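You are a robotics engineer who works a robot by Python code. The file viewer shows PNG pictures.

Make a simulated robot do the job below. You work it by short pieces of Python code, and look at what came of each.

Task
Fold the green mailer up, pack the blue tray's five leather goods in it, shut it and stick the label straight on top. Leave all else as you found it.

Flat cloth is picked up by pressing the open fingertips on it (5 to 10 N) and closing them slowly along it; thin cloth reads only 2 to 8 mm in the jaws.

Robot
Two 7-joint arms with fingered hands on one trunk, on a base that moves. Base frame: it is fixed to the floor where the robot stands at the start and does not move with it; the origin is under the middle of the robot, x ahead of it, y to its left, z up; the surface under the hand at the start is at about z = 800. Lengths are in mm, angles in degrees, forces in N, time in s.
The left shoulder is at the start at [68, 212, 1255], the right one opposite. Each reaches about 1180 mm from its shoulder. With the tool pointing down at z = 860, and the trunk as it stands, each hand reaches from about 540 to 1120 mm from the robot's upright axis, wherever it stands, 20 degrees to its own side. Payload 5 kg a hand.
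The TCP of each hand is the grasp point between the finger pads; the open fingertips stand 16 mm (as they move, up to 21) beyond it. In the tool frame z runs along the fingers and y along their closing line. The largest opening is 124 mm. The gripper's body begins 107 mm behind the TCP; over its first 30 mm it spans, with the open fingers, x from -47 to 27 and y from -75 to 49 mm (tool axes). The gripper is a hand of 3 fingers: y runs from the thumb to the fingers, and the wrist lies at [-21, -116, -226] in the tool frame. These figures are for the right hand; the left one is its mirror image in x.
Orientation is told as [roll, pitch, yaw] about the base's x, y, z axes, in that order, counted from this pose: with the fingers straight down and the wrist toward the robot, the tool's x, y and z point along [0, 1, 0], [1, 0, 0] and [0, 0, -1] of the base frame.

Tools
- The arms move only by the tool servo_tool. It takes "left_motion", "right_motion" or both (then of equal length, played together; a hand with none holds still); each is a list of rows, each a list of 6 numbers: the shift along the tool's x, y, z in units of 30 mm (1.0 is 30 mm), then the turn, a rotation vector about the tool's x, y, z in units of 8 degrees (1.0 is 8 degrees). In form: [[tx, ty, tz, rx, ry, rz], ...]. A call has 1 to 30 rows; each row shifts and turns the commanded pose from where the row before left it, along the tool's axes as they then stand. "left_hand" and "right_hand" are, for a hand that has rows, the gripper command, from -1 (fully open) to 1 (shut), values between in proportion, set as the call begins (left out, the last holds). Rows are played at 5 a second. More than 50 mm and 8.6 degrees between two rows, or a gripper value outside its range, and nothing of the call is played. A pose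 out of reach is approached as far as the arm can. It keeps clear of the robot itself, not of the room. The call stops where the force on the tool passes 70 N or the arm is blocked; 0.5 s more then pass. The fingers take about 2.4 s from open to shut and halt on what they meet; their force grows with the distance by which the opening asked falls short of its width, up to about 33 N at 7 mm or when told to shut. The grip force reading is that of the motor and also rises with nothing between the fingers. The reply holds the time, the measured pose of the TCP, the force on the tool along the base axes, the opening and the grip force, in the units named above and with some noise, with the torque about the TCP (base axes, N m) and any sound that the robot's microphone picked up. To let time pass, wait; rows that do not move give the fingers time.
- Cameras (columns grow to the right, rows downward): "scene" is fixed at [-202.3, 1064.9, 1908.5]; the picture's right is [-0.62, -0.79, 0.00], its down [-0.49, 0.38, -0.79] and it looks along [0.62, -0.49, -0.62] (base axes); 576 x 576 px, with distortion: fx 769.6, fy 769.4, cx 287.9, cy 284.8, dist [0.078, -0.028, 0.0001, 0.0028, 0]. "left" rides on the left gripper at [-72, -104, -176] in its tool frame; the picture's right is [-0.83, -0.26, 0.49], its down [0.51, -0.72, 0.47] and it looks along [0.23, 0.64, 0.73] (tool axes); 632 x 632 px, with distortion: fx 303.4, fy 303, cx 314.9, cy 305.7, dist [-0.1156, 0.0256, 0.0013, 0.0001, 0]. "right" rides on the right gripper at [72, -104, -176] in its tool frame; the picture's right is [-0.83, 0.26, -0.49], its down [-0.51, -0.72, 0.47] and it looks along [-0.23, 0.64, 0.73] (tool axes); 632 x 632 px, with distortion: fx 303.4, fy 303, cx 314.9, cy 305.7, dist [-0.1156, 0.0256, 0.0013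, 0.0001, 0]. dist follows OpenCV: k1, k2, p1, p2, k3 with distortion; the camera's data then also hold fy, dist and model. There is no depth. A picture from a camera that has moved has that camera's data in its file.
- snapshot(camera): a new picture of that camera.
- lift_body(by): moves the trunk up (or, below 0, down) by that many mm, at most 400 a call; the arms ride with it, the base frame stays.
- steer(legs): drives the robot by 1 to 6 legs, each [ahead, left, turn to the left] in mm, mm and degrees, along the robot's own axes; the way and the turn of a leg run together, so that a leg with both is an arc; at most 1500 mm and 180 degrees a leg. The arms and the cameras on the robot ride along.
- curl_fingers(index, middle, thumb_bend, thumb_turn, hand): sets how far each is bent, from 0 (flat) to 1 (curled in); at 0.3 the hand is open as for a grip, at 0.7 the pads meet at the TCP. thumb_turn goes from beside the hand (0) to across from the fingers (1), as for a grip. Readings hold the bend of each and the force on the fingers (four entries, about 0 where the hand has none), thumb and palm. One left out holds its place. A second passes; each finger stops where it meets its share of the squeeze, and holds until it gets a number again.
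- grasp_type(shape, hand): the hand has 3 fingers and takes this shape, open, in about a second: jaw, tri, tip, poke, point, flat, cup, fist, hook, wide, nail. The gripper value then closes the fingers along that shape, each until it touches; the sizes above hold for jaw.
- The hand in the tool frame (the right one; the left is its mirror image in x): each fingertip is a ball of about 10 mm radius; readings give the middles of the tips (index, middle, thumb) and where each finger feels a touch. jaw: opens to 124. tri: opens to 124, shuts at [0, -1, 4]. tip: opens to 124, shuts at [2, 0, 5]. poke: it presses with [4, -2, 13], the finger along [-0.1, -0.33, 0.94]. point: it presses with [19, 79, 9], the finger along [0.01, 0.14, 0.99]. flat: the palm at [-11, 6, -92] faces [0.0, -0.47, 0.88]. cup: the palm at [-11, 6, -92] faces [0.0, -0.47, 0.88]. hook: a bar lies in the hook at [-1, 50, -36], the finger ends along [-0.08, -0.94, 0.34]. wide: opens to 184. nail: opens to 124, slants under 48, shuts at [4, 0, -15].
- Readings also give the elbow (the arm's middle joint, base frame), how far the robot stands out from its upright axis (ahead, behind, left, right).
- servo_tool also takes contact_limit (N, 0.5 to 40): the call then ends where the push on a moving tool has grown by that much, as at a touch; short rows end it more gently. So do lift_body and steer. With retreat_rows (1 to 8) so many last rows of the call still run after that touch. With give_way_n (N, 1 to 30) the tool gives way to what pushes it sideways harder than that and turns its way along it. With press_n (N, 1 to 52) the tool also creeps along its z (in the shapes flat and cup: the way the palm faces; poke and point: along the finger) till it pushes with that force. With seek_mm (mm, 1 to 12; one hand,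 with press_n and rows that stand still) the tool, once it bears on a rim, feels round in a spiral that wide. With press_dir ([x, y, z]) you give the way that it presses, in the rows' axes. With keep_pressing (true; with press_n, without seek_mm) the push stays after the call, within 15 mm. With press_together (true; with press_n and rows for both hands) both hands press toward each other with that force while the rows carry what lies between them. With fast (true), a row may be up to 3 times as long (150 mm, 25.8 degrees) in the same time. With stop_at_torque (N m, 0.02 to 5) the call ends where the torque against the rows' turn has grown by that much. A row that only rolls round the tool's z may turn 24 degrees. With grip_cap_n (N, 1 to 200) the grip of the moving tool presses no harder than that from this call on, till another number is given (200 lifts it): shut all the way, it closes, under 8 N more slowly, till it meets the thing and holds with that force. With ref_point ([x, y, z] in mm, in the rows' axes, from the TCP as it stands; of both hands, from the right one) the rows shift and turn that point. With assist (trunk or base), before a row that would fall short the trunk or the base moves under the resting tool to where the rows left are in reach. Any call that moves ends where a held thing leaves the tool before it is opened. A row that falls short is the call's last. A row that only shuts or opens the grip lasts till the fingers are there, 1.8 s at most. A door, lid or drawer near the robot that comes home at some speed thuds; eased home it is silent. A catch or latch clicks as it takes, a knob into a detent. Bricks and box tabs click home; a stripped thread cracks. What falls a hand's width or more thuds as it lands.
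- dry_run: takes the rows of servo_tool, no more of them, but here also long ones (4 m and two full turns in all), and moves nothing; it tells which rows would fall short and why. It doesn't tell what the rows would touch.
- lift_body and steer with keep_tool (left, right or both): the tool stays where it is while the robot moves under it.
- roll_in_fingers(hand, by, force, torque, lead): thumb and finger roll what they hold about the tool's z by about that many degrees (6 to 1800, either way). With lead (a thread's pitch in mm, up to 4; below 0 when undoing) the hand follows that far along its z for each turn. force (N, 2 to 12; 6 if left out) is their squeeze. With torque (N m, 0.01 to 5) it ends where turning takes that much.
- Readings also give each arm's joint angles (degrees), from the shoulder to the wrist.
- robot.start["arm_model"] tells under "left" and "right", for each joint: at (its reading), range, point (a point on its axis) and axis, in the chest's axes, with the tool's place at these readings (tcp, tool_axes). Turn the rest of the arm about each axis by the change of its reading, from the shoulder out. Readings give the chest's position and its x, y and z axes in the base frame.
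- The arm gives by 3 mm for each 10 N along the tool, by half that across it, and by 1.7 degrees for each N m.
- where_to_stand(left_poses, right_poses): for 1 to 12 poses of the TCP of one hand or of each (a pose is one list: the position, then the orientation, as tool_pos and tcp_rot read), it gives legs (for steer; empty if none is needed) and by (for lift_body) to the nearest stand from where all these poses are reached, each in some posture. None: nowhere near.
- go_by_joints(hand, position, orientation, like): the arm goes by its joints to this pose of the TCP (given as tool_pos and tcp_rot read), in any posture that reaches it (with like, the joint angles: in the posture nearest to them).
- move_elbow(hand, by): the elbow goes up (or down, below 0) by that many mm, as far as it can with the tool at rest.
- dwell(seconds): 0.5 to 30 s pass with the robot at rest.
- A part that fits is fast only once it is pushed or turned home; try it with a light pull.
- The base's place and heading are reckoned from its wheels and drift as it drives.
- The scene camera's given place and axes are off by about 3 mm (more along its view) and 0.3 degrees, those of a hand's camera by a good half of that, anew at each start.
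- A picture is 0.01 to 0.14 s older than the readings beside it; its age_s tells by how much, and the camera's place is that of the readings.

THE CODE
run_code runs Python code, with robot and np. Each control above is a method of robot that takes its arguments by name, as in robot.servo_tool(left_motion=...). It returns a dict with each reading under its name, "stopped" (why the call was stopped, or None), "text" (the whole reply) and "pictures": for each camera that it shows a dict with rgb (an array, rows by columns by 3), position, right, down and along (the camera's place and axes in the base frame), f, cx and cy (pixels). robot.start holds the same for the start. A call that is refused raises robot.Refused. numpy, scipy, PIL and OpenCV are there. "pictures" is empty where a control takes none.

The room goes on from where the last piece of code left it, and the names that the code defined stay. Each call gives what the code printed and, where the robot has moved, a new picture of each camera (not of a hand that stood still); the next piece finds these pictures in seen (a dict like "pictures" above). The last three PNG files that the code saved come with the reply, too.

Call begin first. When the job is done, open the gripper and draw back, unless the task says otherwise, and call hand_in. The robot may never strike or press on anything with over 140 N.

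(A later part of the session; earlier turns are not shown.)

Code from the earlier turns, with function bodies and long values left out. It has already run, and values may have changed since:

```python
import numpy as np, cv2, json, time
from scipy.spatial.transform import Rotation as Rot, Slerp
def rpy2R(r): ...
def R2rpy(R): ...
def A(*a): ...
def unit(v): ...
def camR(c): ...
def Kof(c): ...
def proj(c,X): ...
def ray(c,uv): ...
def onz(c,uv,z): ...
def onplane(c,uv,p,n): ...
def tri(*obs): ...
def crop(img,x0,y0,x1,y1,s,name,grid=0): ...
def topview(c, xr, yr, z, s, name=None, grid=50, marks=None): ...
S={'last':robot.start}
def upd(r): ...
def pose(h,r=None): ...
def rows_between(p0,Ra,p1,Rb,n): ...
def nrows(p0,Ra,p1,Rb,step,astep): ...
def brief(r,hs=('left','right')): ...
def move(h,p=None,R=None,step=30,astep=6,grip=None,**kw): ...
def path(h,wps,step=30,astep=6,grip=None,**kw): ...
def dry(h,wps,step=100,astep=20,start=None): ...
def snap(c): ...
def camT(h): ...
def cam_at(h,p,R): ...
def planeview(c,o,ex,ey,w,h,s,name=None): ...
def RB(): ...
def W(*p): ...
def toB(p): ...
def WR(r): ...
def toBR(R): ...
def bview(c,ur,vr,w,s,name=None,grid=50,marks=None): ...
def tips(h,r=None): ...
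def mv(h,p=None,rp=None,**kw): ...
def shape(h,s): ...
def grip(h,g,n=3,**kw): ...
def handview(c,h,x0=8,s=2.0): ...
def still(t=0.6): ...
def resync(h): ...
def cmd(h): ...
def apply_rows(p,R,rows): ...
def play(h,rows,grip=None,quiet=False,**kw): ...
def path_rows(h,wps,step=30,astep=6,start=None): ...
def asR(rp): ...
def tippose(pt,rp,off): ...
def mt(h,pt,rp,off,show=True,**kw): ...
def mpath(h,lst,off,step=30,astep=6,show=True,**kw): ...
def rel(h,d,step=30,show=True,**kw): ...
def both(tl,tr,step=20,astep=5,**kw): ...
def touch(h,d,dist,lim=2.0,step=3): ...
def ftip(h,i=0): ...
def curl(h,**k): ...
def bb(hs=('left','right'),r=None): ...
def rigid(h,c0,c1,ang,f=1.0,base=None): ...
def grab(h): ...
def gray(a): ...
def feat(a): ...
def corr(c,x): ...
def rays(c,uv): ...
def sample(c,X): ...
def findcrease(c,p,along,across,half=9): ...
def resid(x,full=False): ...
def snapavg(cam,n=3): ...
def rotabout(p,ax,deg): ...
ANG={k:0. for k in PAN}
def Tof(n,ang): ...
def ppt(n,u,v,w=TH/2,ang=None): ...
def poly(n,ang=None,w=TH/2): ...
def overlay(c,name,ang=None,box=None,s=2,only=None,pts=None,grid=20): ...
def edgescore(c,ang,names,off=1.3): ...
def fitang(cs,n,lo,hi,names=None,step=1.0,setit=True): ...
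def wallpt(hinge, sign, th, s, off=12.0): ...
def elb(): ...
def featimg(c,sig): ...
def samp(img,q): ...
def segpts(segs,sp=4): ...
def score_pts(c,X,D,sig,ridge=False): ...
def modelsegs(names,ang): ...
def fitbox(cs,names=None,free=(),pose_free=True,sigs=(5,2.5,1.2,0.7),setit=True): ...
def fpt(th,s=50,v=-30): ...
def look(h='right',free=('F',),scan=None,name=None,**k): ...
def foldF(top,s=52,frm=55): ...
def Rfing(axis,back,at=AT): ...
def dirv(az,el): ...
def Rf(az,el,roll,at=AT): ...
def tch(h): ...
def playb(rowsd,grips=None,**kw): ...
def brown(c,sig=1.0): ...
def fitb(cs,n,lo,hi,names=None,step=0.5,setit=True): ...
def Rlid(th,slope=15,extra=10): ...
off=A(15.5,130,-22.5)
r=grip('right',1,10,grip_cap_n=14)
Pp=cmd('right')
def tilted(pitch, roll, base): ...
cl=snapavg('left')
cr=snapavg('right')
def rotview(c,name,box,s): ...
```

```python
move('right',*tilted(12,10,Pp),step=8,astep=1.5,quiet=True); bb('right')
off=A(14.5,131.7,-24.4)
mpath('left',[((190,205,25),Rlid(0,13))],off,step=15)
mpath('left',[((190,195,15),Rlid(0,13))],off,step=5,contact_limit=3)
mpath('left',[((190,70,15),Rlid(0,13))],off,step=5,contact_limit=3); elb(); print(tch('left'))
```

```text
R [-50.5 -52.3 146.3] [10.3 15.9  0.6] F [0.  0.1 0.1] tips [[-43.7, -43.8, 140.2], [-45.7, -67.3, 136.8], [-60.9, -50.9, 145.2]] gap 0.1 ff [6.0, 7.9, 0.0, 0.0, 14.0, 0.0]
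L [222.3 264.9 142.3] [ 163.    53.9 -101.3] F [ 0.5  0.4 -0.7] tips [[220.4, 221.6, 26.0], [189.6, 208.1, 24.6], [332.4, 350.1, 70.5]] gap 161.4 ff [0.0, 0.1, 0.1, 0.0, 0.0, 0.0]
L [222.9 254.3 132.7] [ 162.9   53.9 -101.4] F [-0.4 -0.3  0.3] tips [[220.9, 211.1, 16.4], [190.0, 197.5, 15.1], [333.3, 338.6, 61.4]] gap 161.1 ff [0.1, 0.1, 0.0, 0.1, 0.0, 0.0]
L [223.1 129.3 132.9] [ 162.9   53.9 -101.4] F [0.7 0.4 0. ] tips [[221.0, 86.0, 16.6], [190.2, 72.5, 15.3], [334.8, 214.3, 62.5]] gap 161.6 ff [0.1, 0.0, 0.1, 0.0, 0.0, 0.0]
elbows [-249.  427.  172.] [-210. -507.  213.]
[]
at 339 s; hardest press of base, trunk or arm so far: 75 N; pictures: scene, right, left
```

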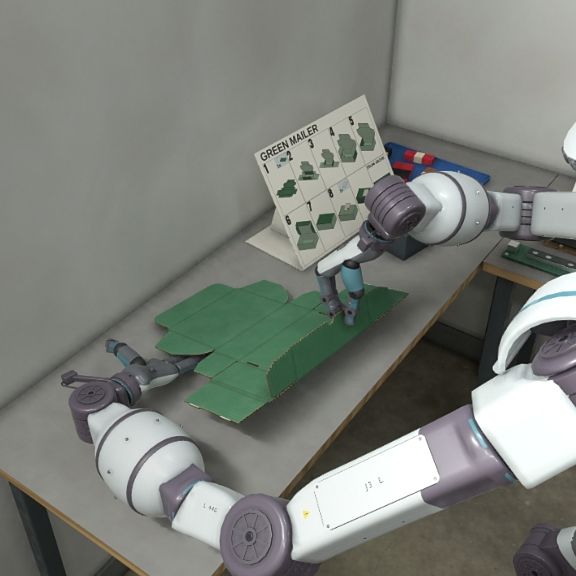

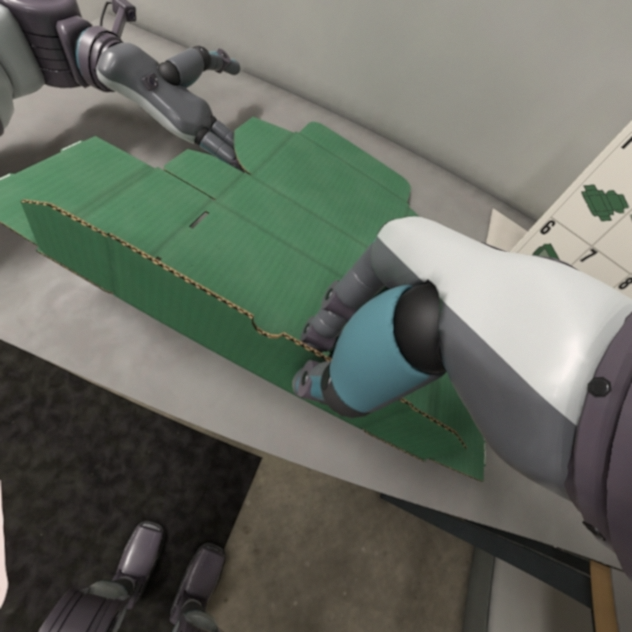

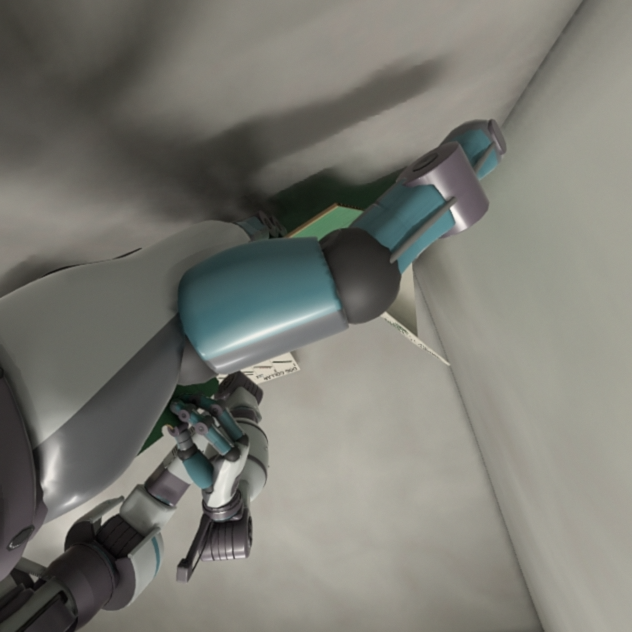

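```python
move('right',*tilted(5,3,Pp),step=8,astep=1.5,quiet=True); bb('right')
curl('left',index=0.12,middle=0.12); bb('left')
p0,R0_=Pp
move('right',p0+A(0,0,2),RB()@rpy2R([0,0,0]),step=5,astep=1.5,quiet=True); bb()
grip('right',0.3,6); bb('right')
mv('right',(-71,-45,130),None,step=15)
grip('right',-0.6,3)
mv('right',(-15,-25,130),[0,0,85]); elb()
cr=snapavg('right'); overlay(cr,'a.png')
```

```text
R [-65.8 -47.2  93.8] [3.  9.  0.3] F [0.5 0.2 0.1] tips [[-58.4, -39.3, 87.6], [-59.6, -63.1, 86.9], [-76.0, -46.2, 91.3]] gap 0.1 ff [8.1, 6.0, 0.1, 0.1, 13.9, 0.0]
L [223.  128.1 132.7] [ 163.    54.  -101.4] F [ 0.5 -1.2 -0.6] tips [[221.4, 80.8, 46.0], [194.1, 70.7, 44.6], [334.9, 213.1, 62.6]] gap 159.7 ff [0.4, 0.1, 0.0, 0.0, 0.1, 0.0]
L [223.  128.1 132.9] [ 162.9   53.9 -101.3] F [-0.1 -0.3 -0.8] tips [[221.4, 80.7, 46.2], [194.5, 69.6, 43.3], [334.5, 213.3, 62.5]] gap 159.8 ff [0.4, 0.2, 0.0, 0.1, 0.0, 0.1]
R [-73.2 -45.   56.7] [-0.1  0.2  0.2] F [ 0.3 -0.6 -0.2] tips [[-65.0, -37.4, 51.3], [-66.1, -61.2, 51.7], [-82.9, -44.3, 52.6]] gap 0.1 ff [7.9, 6.0, 0.1, 0.0, 14.0, 0.0]
R [-73.2 -44.9  56.6] [-0.1  0.2  0.2] F [-0.5 -0.5 -0.3] tips [[-42.2, -36.3, 50.7], [-41.3, -61.6, 51.7], [-104.4, -44.5, 52.4]] gap 42.1 ff [0.0, 0.1, 0.0, 0.1, 0.0, 0.1]
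R [-72.7 -44.9 130.5] [0.  0.2 0.2] F [-0.5  0.   0.3] tips [[-41.7, -36.3, 124.6], [-40.8, -61.6, 125.6], [-105.5, -44.3, 126.1]] gap 42.1 ff [0.0, 0.0, 0.0, 0.0, 0.0, 0.0]
R [-16.8 -23.5 129.3] [-0.1 -0.2 85.4] F [ 0.4 -0.2 -0.6] tips [[-21.2, 35.3, 124.5], [3.6, 34.3, 124.5], [-21.8, -84.4, 125.1]] gap 99.8 ff [0.0, 0.1, 0.0, 0.0, 0.1, 0.1]
elbows [-250.  426.  170.] [-189. -538.  283.]
at 354 s; hardest press of base, trunk or arm so far: 75 N; pictures: scene, right, a.png
```

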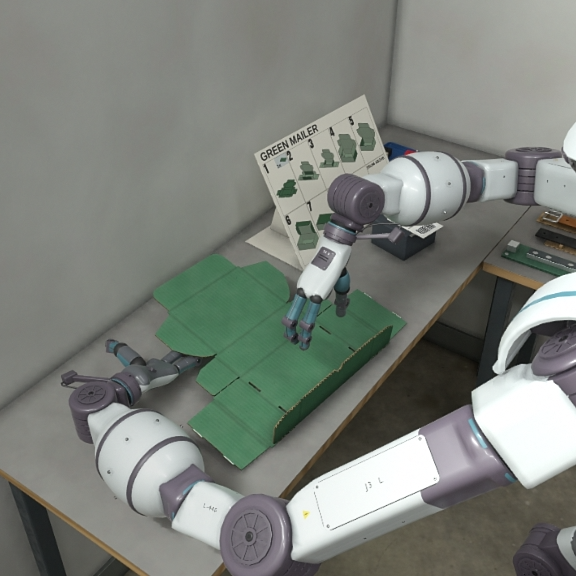

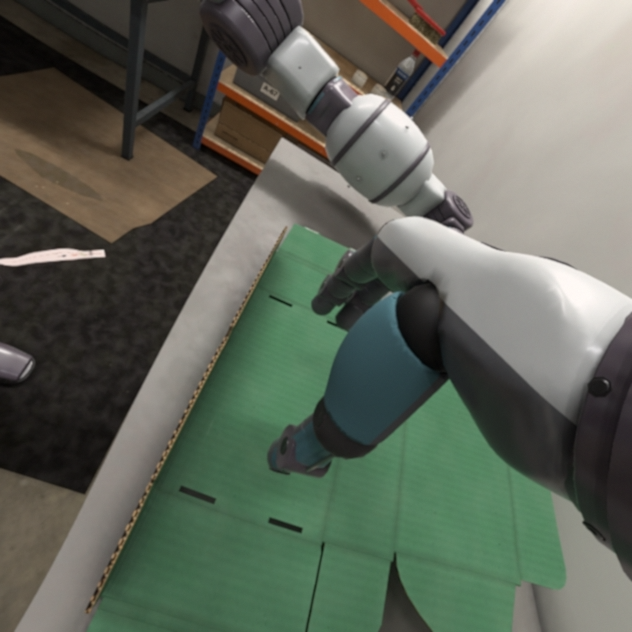

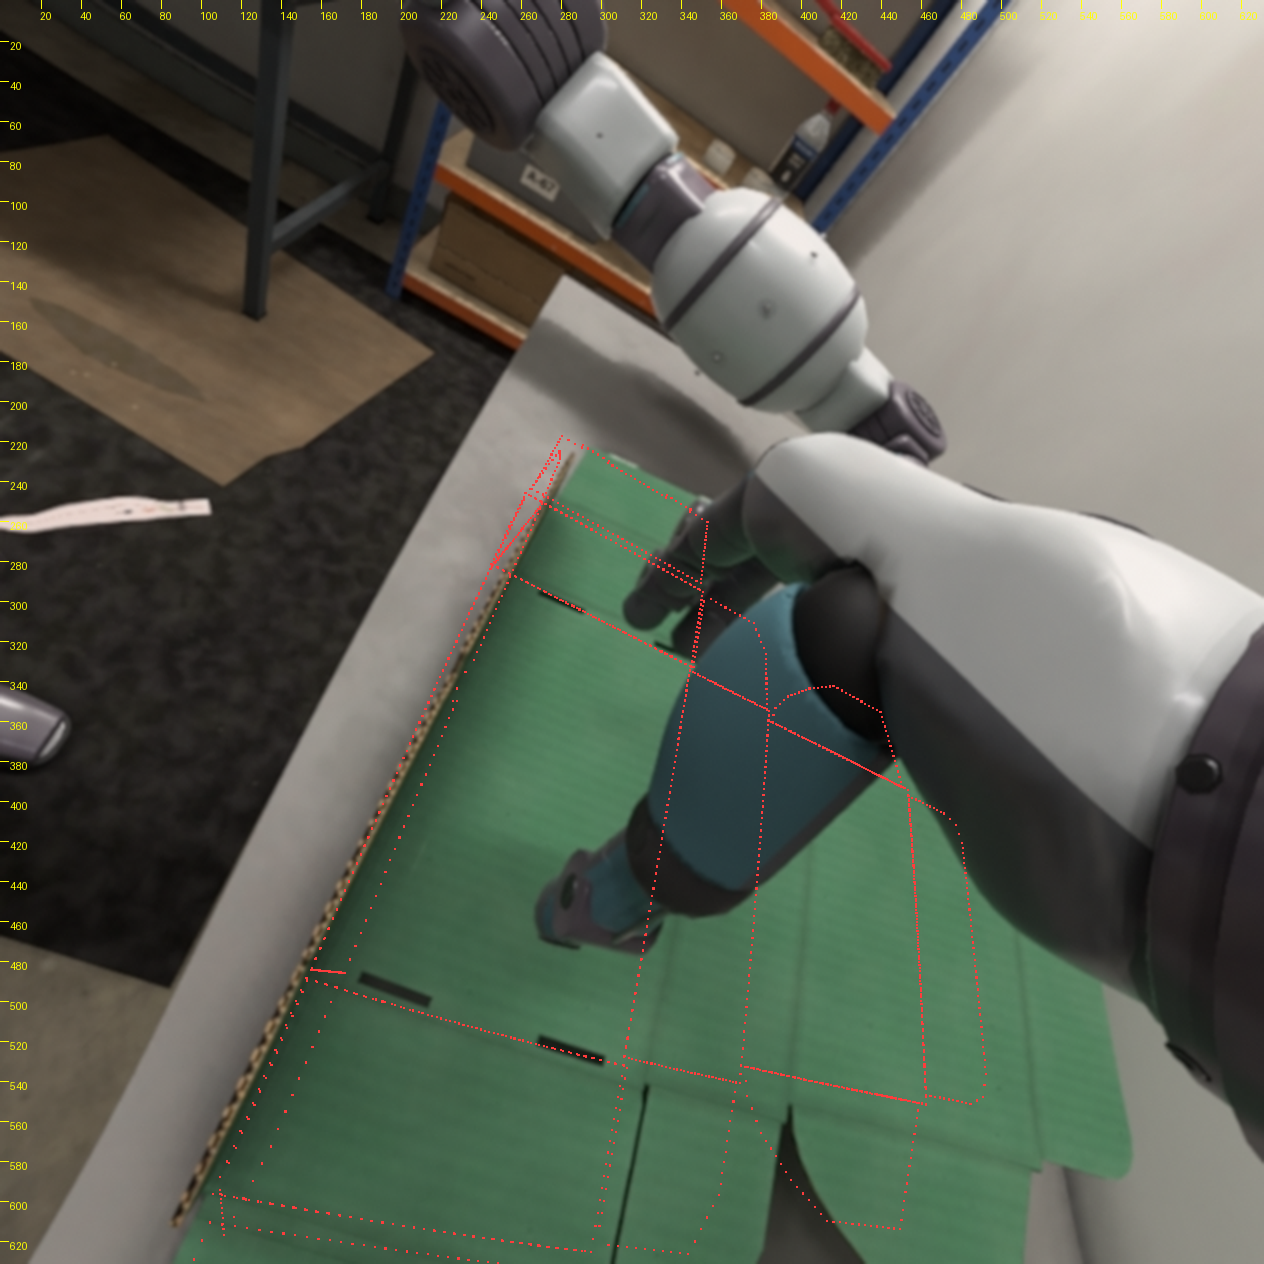

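```python
mv('right',(-12,-35,50),[0,-1,85],step=15)
mv('right',(-12,-35,24),[0,-1,85],step=4); elb()
r=play('right',[[0]*6]*10,quiet=True,press_n=20,keep_pressing=True); bb()
cr=snapavg('right'); print(fitb(cr,'F',75,110)); fitbox(cr,names=['base','SL','SR','IL','IR']); print(fitb(cr,'F',75,110))
ANG['K']=22; fitbox(cr,names=['K','lid','tuck','eKR','wR'],free=['K','lid'],pose_free=False); overlay(cr,'a.png')
```

```text
R [-14.  -34.4  50. ] [ 0.2 -1.  85.2] F [-0.5 -0.2  0.3] tips [[-18.2, 24.4, 46.0], [6.6, 23.4, 46.0], [-19.4, -94.3, 44.9]] gap 99.8 ff [0.0, 0.0, 0.0, 0.0, 0.1, 0.0]
R [-12.6 -35.6  26.9] [-0.2 -1.6 85.1] F [0.7 0.  5.2] tips [[-16.6, 23.3, 23.5], [8.5, 22.6, 24.4], [-18.1, -96.5, 21.1]] gap 99.8 ff [0.0, 5.1, 0.1, 0.0, 0.1, 0.0]
elbows [-250.  426.  170.] [-220. -541.  242.]
L [220.4 129.6 131.5] [ 163.3   54.2 -101. ] F [ 1.3  1.  -3.1] tips [[219.3, 82.6, 44.6], [191.1, 71.2, 40.0], [332.3, 215.1, 62.0]] gap 159.8 ff [0.0, 2.9, 0.0, 0.1, 0.0, 0.0]
R [-13.  -33.2  18.1] [-0.4 -0.9 85.1] F [ 0.8 -0.4 20.7] tips [[-17.0, 25.6, 14.0], [7.9, 24.1, 13.3], [-18.7, -93.9, 14.0]] gap 99.3 ff [0.0, 9.1, 0.1, 0.0, 11.3, 0.0]
('F', 102.0, 1.2, 0.0)
fit (array([ 7. , -2.3]), np.float64(-3.45)) {} score 83.2
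('F', 93.5, 5.6, -0.01)
fit  {'K': 23.6, 'lid': 1.6} score 28.0
at 360 s; hardest press of base, trunk or arm so far: 75 N; pictures: scene, right, a.png
```

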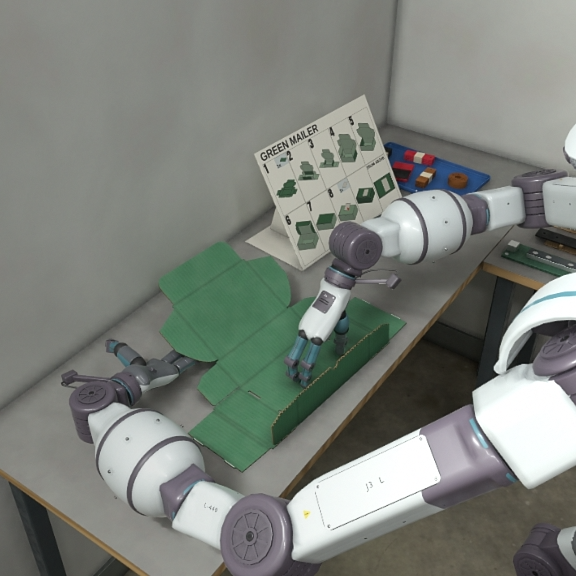

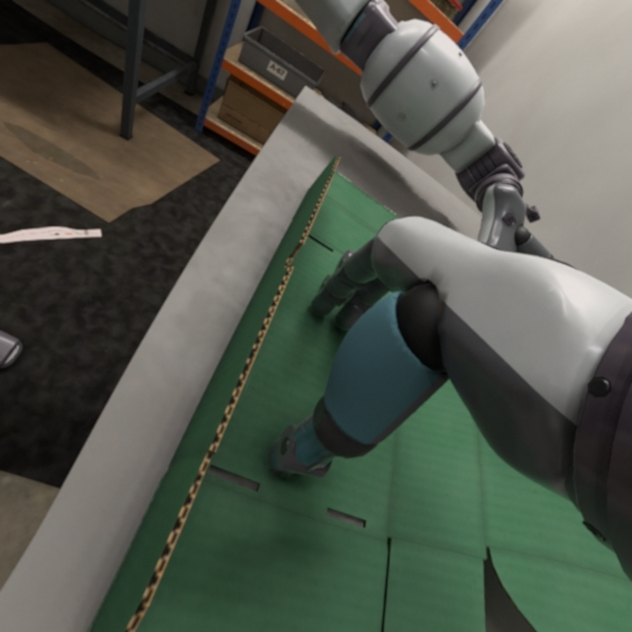

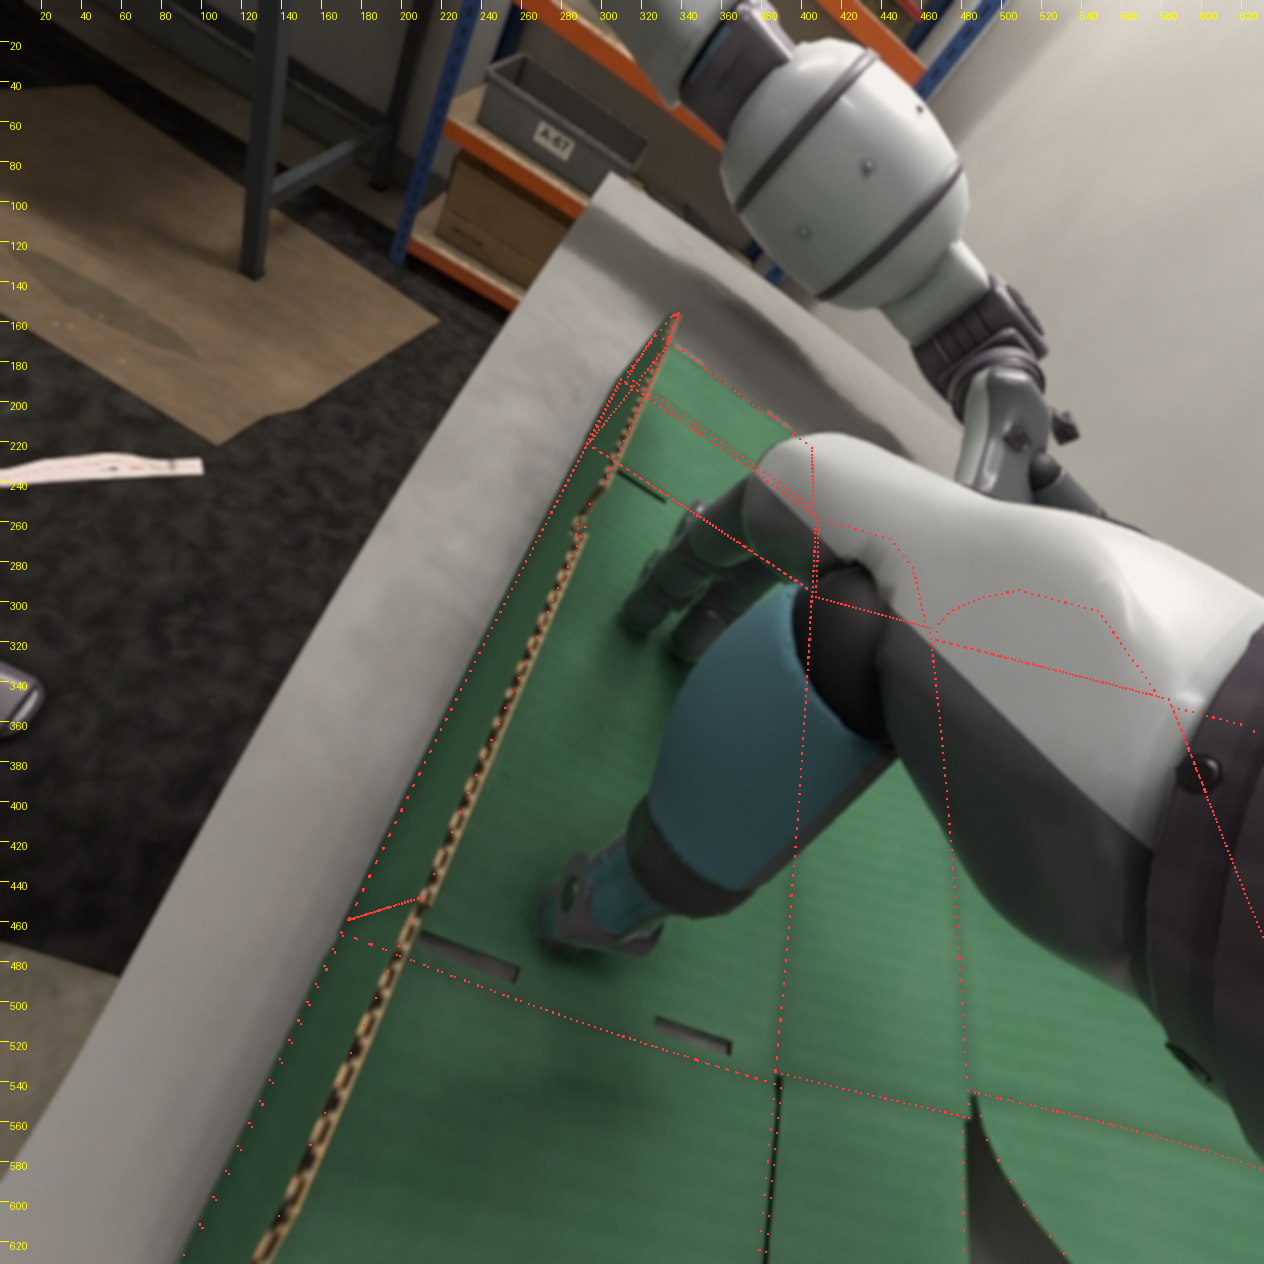

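```python
print(ftip('left',0),ftip('left',1)); off=ftip('left',1)
def RK(th,slope,extra):
    t=np.radians(th); n=A(-np.sin(t),0,np.cos(t)); s=np.radians(slope)
    t2=np.radians(th-extra); n2=A(-np.sin(t2),0,np.cos(t2))
    return Rfing(A(0,-np.cos(s),0)-n*np.sin(s),-n2)
def kpt(th,s=115,v=70): u,w=wallpt(75.5,1,th,s); return (u,v,w)
bb('left'); print(kpt(24))
seq=[(32,11,30),(42,8,25),(52,6,20),(62,5,15),(72,5,12),(80,5,12)]
dry('left',[tippose(kpt(t),RK(t,sl,ex),off) for t,sl,ex in seq])
for t,sl,ex in seq:
    mpath('left',[(kpt(t),RK(t,sl,ex))],off,step=6,astep=4)
    if np.linalg.norm(S['last']['left_ft_force'])>9 or S['last']['stopped']: break
bb('right'); elb()
cr=snapavg('right'); ANG['K']=76; ANG['lid']=4
overlay(cr,'a.png')
```

```text
[-11.3  97.6 -10.4] [ 16.2 111.   -7.4]
L [205.1 144.5 131.5] [163.3  54.2 -97.5] F [ 1.2  1.1 -3.1] tips [[206.7, 97.5, 44.6], [179.3, 84.4, 40.0], [311.6, 236.5, 62.0]] gap 159.8 ff [0.0, 2.9, 0.0, 0.1, 0.0, 0.0]
(np.float64(185.4385673458087), 70, np.float64(36.96216846200581))
6 rows: every row is in reach
left fingertips at the last pose, as now bent (base frame): [[758.0, 449.0, 940.0], [750.0, 436.0, 919.0], [756.0, 585.0, 1051.0]]
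L [185.6 135.9 145. ] [-176.1   51.3  -81. ] F [ 2.9 -0.1 -1.7] tips [[205.7, 84.9, 62.8], [177.0, 72.5, 50.2], [305.0, 225.2, 95.9]] gap 159.8 ff [0.1, 2.4, 0.0, 0.0, 0.0, 0.0]
L [153.8 138.5 158.2] [-154.8   45.5  -67.7] F [ 2.7  0.5 -1.5] tips [[191.5, 83.4, 89.1], [172.2, 70.6, 71.2], [286.2, 220.8, 140.0]] gap 159.0 ff [1.1, 1.4, 0.0, 0.0, 0.0, 0.1]
L [120.6 140.2 166.9] [-137.7   37.9  -58.2] F [ 2.  -0.  -1.4] tips [[172.8, 82.5, 110.4], [156.0, 71.4, 87.3], [256.2, 218.0, 182.2]] gap 159.0 ff [0.9, 0.9, 0.0, 0.1, 0.1, 0.0]
L [ 85.8 142.4 167. ] [-123.4   28.8  -51.4] F [ 1.5 -0.  -0.3] tips [[151.5, 84.0, 125.1], [137.4, 70.4, 95.4], [214.4, 217.8, 216.3]] gap 159.1 ff [1.4, 0.3, 0.0, 0.0, 0.0, 0.1]
L [ 54.6 142.7 163. ] [-112.3   20.7  -46.7] F [ 2.  -0.6 -1. ] tips [[128.1, 84.6, 136.3], [123.4, 73.8, 110.0], [168.8, 217.6, 240.4]] gap 159.1 ff [1.7, 0.0, 0.0, 0.0, 0.1, 0.0]
L [ 32.6 143.2 159.1] [-106.1   15.1  -45.1] F [ 1.2 -0.  -0.4] tips [[108.8, 84.7, 143.0], [106.4, 72.7, 114.5], [135.1, 217.4, 252.0]] gap 159.2 ff [1.2, 0.2, 0.0, 0.0, 0.0, 0.1]
R [-17.4 -32.2  17.7] [-0.4 -0.8 88.8] F [ 1.7 -2.2 20.6] tips [[-25.2, 26.2, 13.4], [-0.9, 26.4, 14.1], [-19.0, -93.8, 12.5]] gap 99.8 ff [0.0, 9.4, 0.0, 0.0, 10.8, 0.0]
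elbows [-351.  417.  117.] [-194. -548.  237.]
at 370 s; hardest press of base, trunk or arm so far: 75 N; pictures: scene, left, a.png
```

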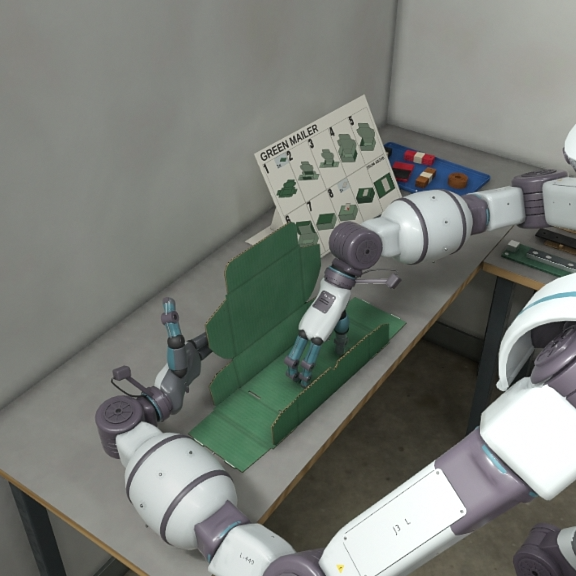

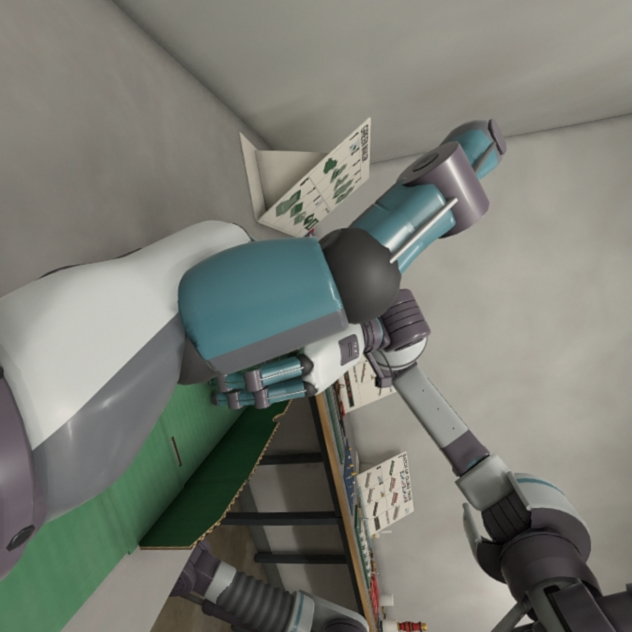

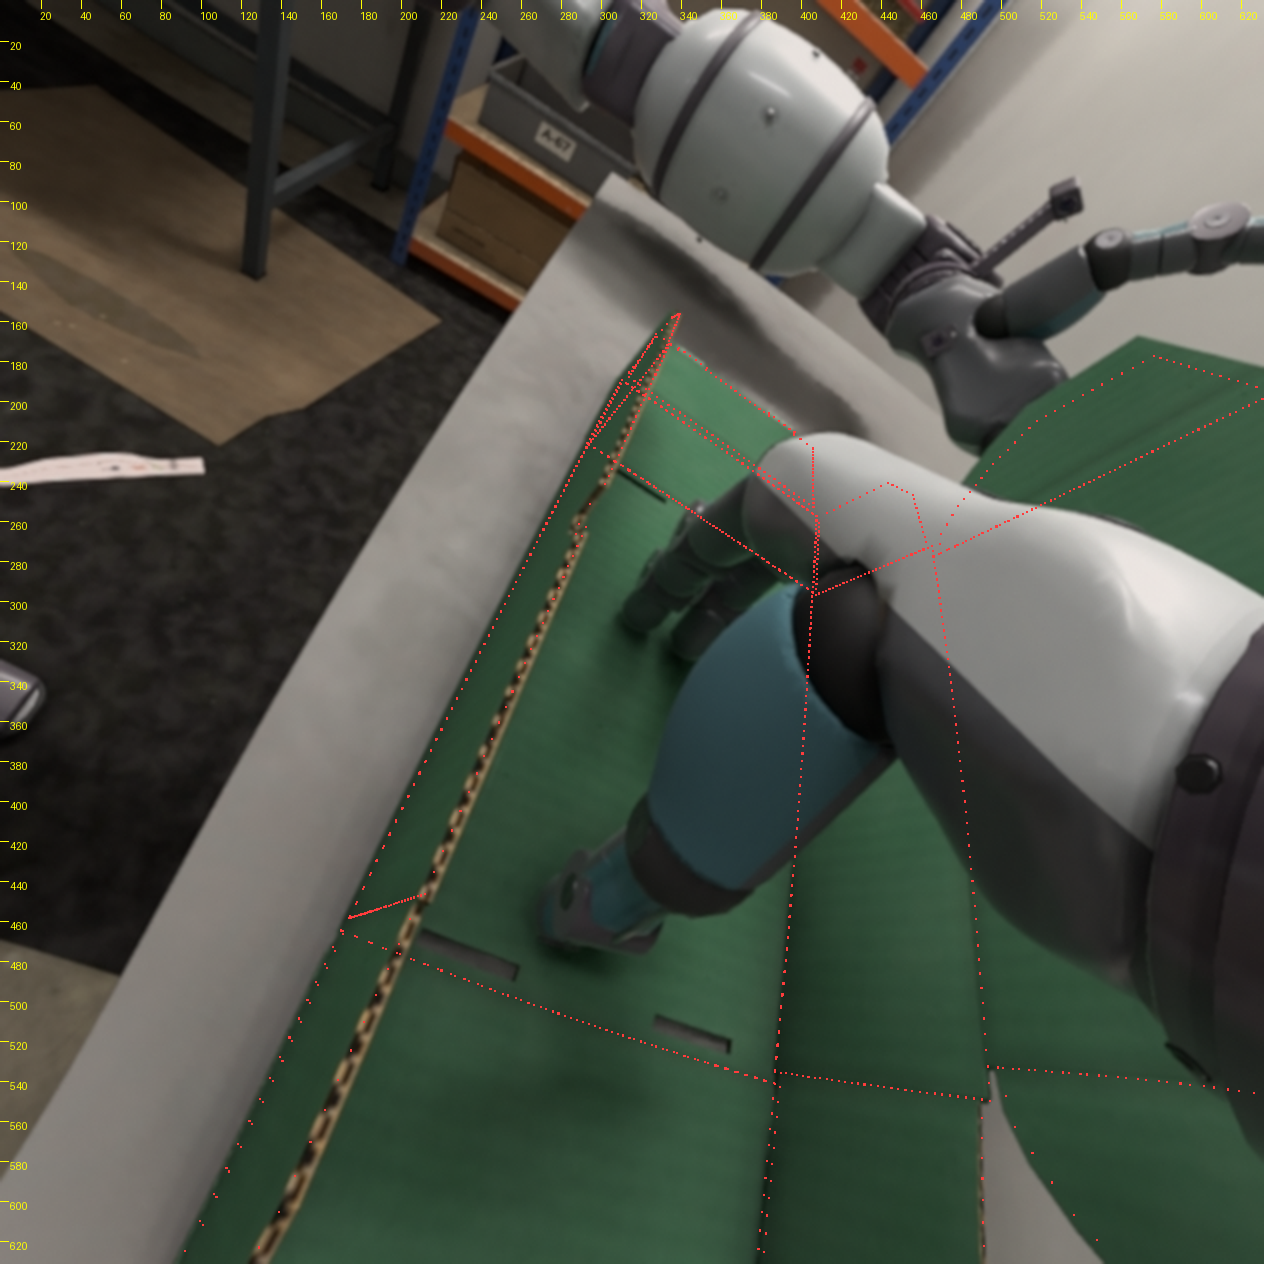

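```python
def RK2(th,down=12,extra=5,toward=0):
    t=np.radians(th); n=A(-np.sin(t),0,np.cos(t)); d=A(np.cos(t),0,np.sin(t))
    a=A(0,-1,0)-d*np.tan(np.radians(down))+n*np.tan(np.radians(toward)); t2=np.radians(th-extra)
    return Rfing(a,-A(-np.sin(t2),0,np.cos(t2)))
for t in (70,60,50,40):
    mpath('left',[(kpt(t),RK2(t,12,12,-5))],off,step=8,astep=4)
elb(); still(1)
cr=snapavg('right'); ANG['K']=48; ANG['lid']=0; fitbox(cr,names=['K','lid','tuck','eKR','wR'],free=['K'],pose_free=False,sigs=(8,5,2.5,1.2)); overlay(cr,'a.png')
```

```text
L [ 64.7 135.4 176.6] [-105.4   30.2  -47.9] F [ 0.6 -1.1  0.4] tips [[132.9, 78.8, 136.4], [124.5, 71.4, 107.5], [186.1, 185.8, 262.5]] gap 159.1 ff [0.8, 0.0, 0.1, 0.0, 0.0, 0.1]
L [ 96.8 133.3 175.1] [-114.2   36.5  -52.7] F [ 1.3 -0.4 -0.2] tips [[156.2, 76.3, 122.8], [144.2, 69.5, 96.7], [230.9, 183.6, 239.5]] gap 159.4 ff [0.7, 0.0, 0.0, 0.0, 0.0, 0.0]
L [124.2 134.1 168.6] [-125.2   42.1  -59.9] F [ 0.2  0.4 -0.9] tips [[174.0, 76.7, 107.9], [156.8, 70.1, 83.2], [267.7, 183.9, 208.2]] gap 159.4 ff [0.3, 0.1, 0.0, 0.0, 0.0, 0.0]
L [155.1 135.  156.1] [-137.8   46.2  -68.7] F [-0.3  0.7  0.5] tips [[193.7, 77.3, 87.9], [172.5, 70.6, 66.6], [303.3, 184.9, 170.2]] gap 159.4 ff [0.0, 0.0, 0.1, 0.1, 0.0, 0.0]
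elbows [-233.  368.  183.] [-193. -547.  237.]
fit  {'K': 39.3} score 22.3
at 378 s; hardest press of base, trunk or arm so far: 75 N; pictures: scene, right, left, a.png
```

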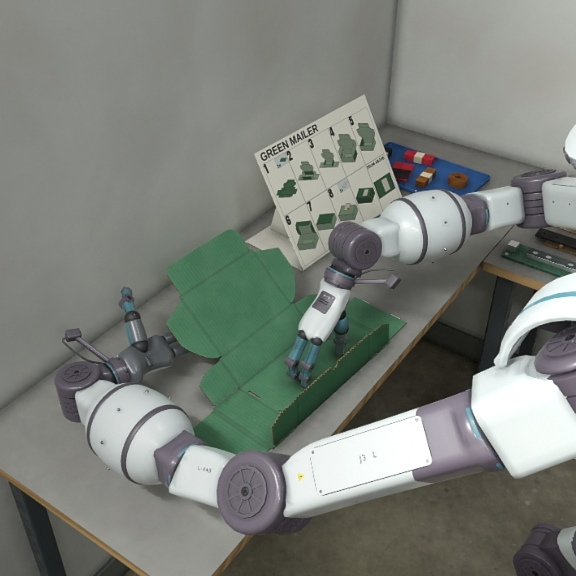

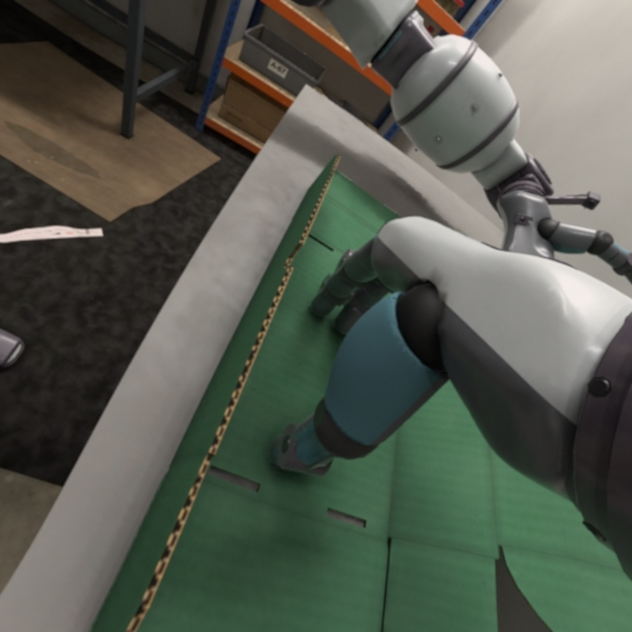

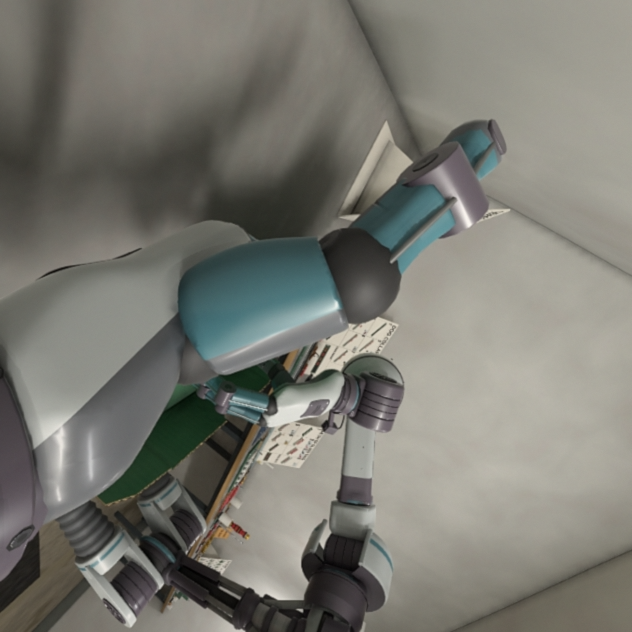

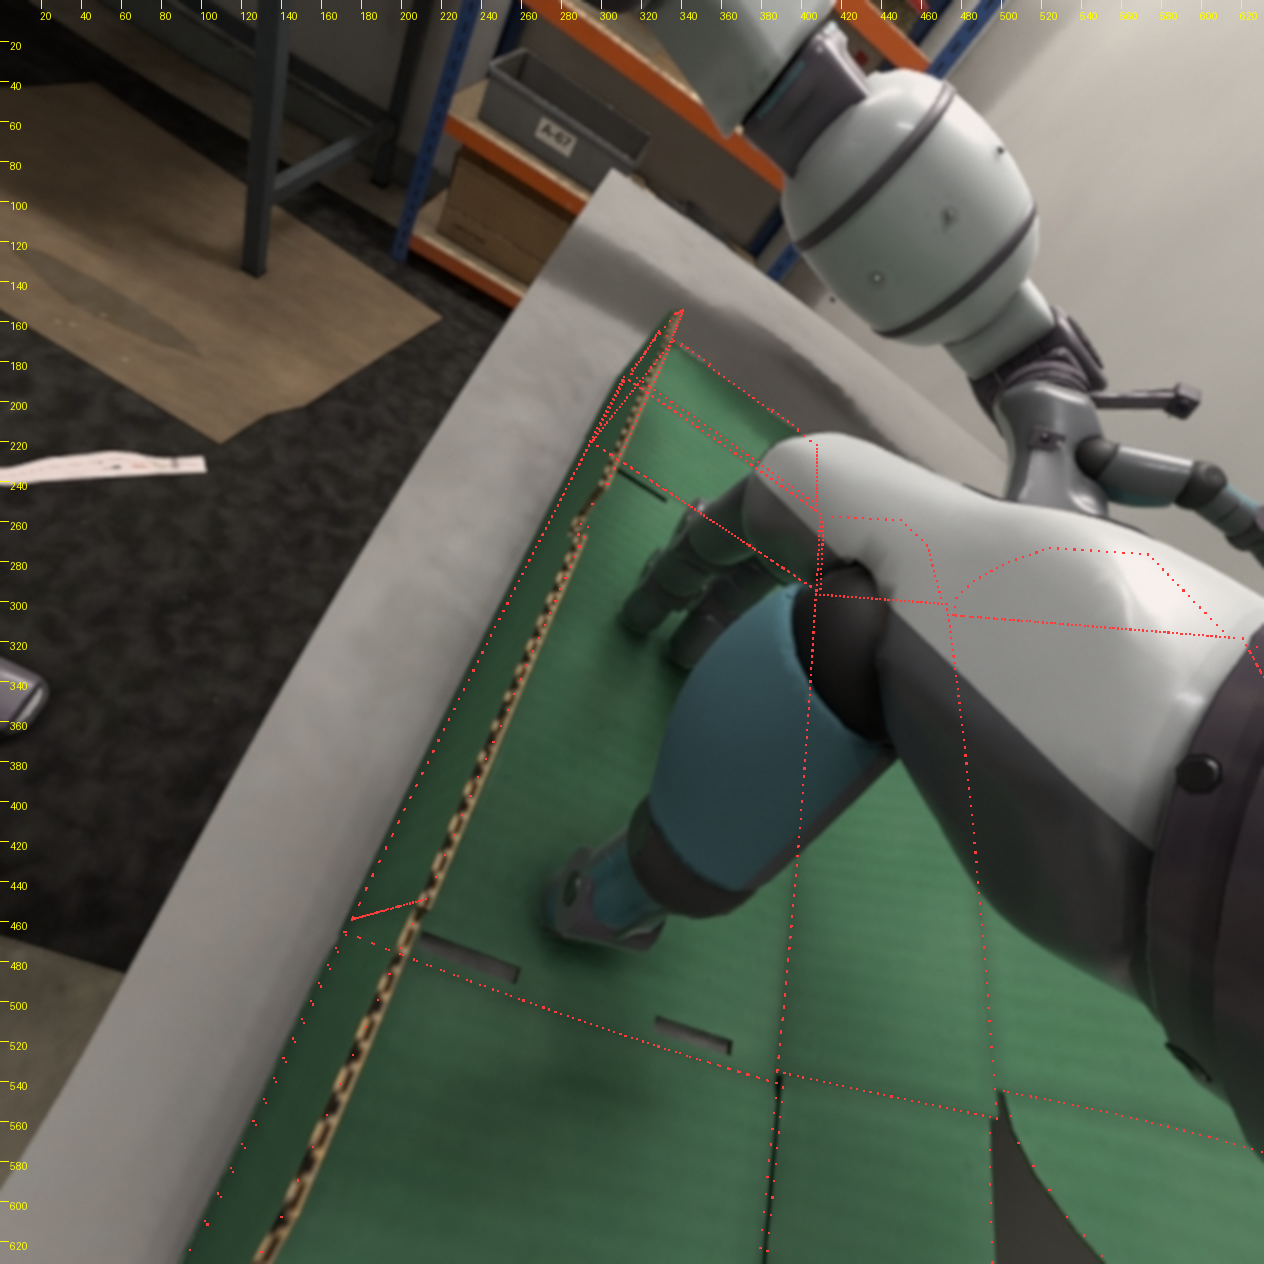

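```python
def unhold(h,up=12):
    r=S['last']; p,R=pose(h)
    play(h,[list(R.T@A(0,0,7)/30)+[0,0,0]]*3,quiet=True); resync(h)
    if np.linalg.norm(S['last'][h+'_ft_force'])>2: play(h,[list(R.T@A(0,0,5)/30)+[0,0,0]]*2,quiet=True); resync(h)
unhold('right')
mv('right',(-15,-40,110),[0,0,88]); mv('right',(0,-200,120),[0,0,20]); mv('right',(0,-228,100),[0,-1,0]); elb()
cr=snapavg('right'); fitbox(cr,names=['base','SL','SR','IL','IR','F','eFR']); fitbox(cr,names=['K','lid','tuck','eKR','wR','eKL','wL'],free=['K','lid'],pose_free=False); print(fitb(cr,'F',80,110))
overlay(cr,'a.png')
mv('right',(0,-228,26),[0,-1,0],step=15); elb()
r=play('right',[[0]*6]*10,quiet=True,press_n=24,keep_pressing=True); bb()
```

```text
(resync right 9.3 0.5 )
R [-16.8 -40.6 110.9] [-0.  -0.3 88. ] F [ 0.2 -0.2 -0.7] tips [[-23.4, 18.9, 106.1], [2.2, 17.0, 105.9], [-18.5, -99.9, 107.3]] gap 98.5 ff [0.1, 0.1, 0.1, 0.1, 0.1, 0.0]
R [  -1.7 -201.4  119.4] [ 0.5 -0.1 19.9] F [ 1.4  0.3 -0.2] tips [[51.0, -173.0, 114.5], [58.8, -197.5, 114.1], [-57.4, -222.0, 116.0]] gap 98.5 ff [0.0, 0.0, 0.0, 0.1, 0.0, 0.1]
R [  -1.3 -229.5   99.1] [ 0.2 -1.  -0.3] F [0.4 0.3 0.6] tips [[58.0, -221.1, 95.1], [56.9, -246.8, 94.8], [-60.6, -229.7, 94.8]] gap 98.5 ff [0.1, 0.0, 0.0, 0.1, 0.0, 0.0]
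elbows [-231.  367.  187.] [-290. -657.  280.]
fit (array([ 0.9, -1.8]), np.float64(-0.15)) {} score 99.4
fit  {'K': 43.6, 'lid': -3.0} score 103.3
('F', 93.5, 1.47, -0.0)
R [  -1.6 -228.2   23.5] [-0.2 -0.9 -0.1] F [0.9 0.1 0.4] tips [[57.7, -219.6, 19.3], [56.7, -245.3, 19.2], [-60.9, -228.6, 19.3]] gap 98.5 ff [0.0, 0.1, 0.0, 0.0, 0.0, 0.0]
elbows [-233.  370.  186.] [-303. -653.  253.]
L [152.6 138.1 157.1] [-137.8   46.2  -68.6] F [ 1.1 -0.2  0.3] tips [[191.3, 80.5, 88.9], [170.2, 73.7, 67.6], [300.6, 188.4, 171.2]] gap 159.4 ff [0.0, 0.1, 0.0, 0.0, 0.0, 0.1]
R [  -0.3 -227.2   17.6] [-0.2 -1.1  0.1] F [ 0.9 -2.4 24.4] tips [[59.0, -218.4, 13.6], [58.0, -244.1, 13.5], [-61.9, -228.6, 13.4]] gap 98.1 ff [0.0, 10.9, 0.0, 0.0, 13.2, 0.0]
at 388 s; hardest press of base, trunk or arm so far: 75 N; pictures: scene, right, a.png
```

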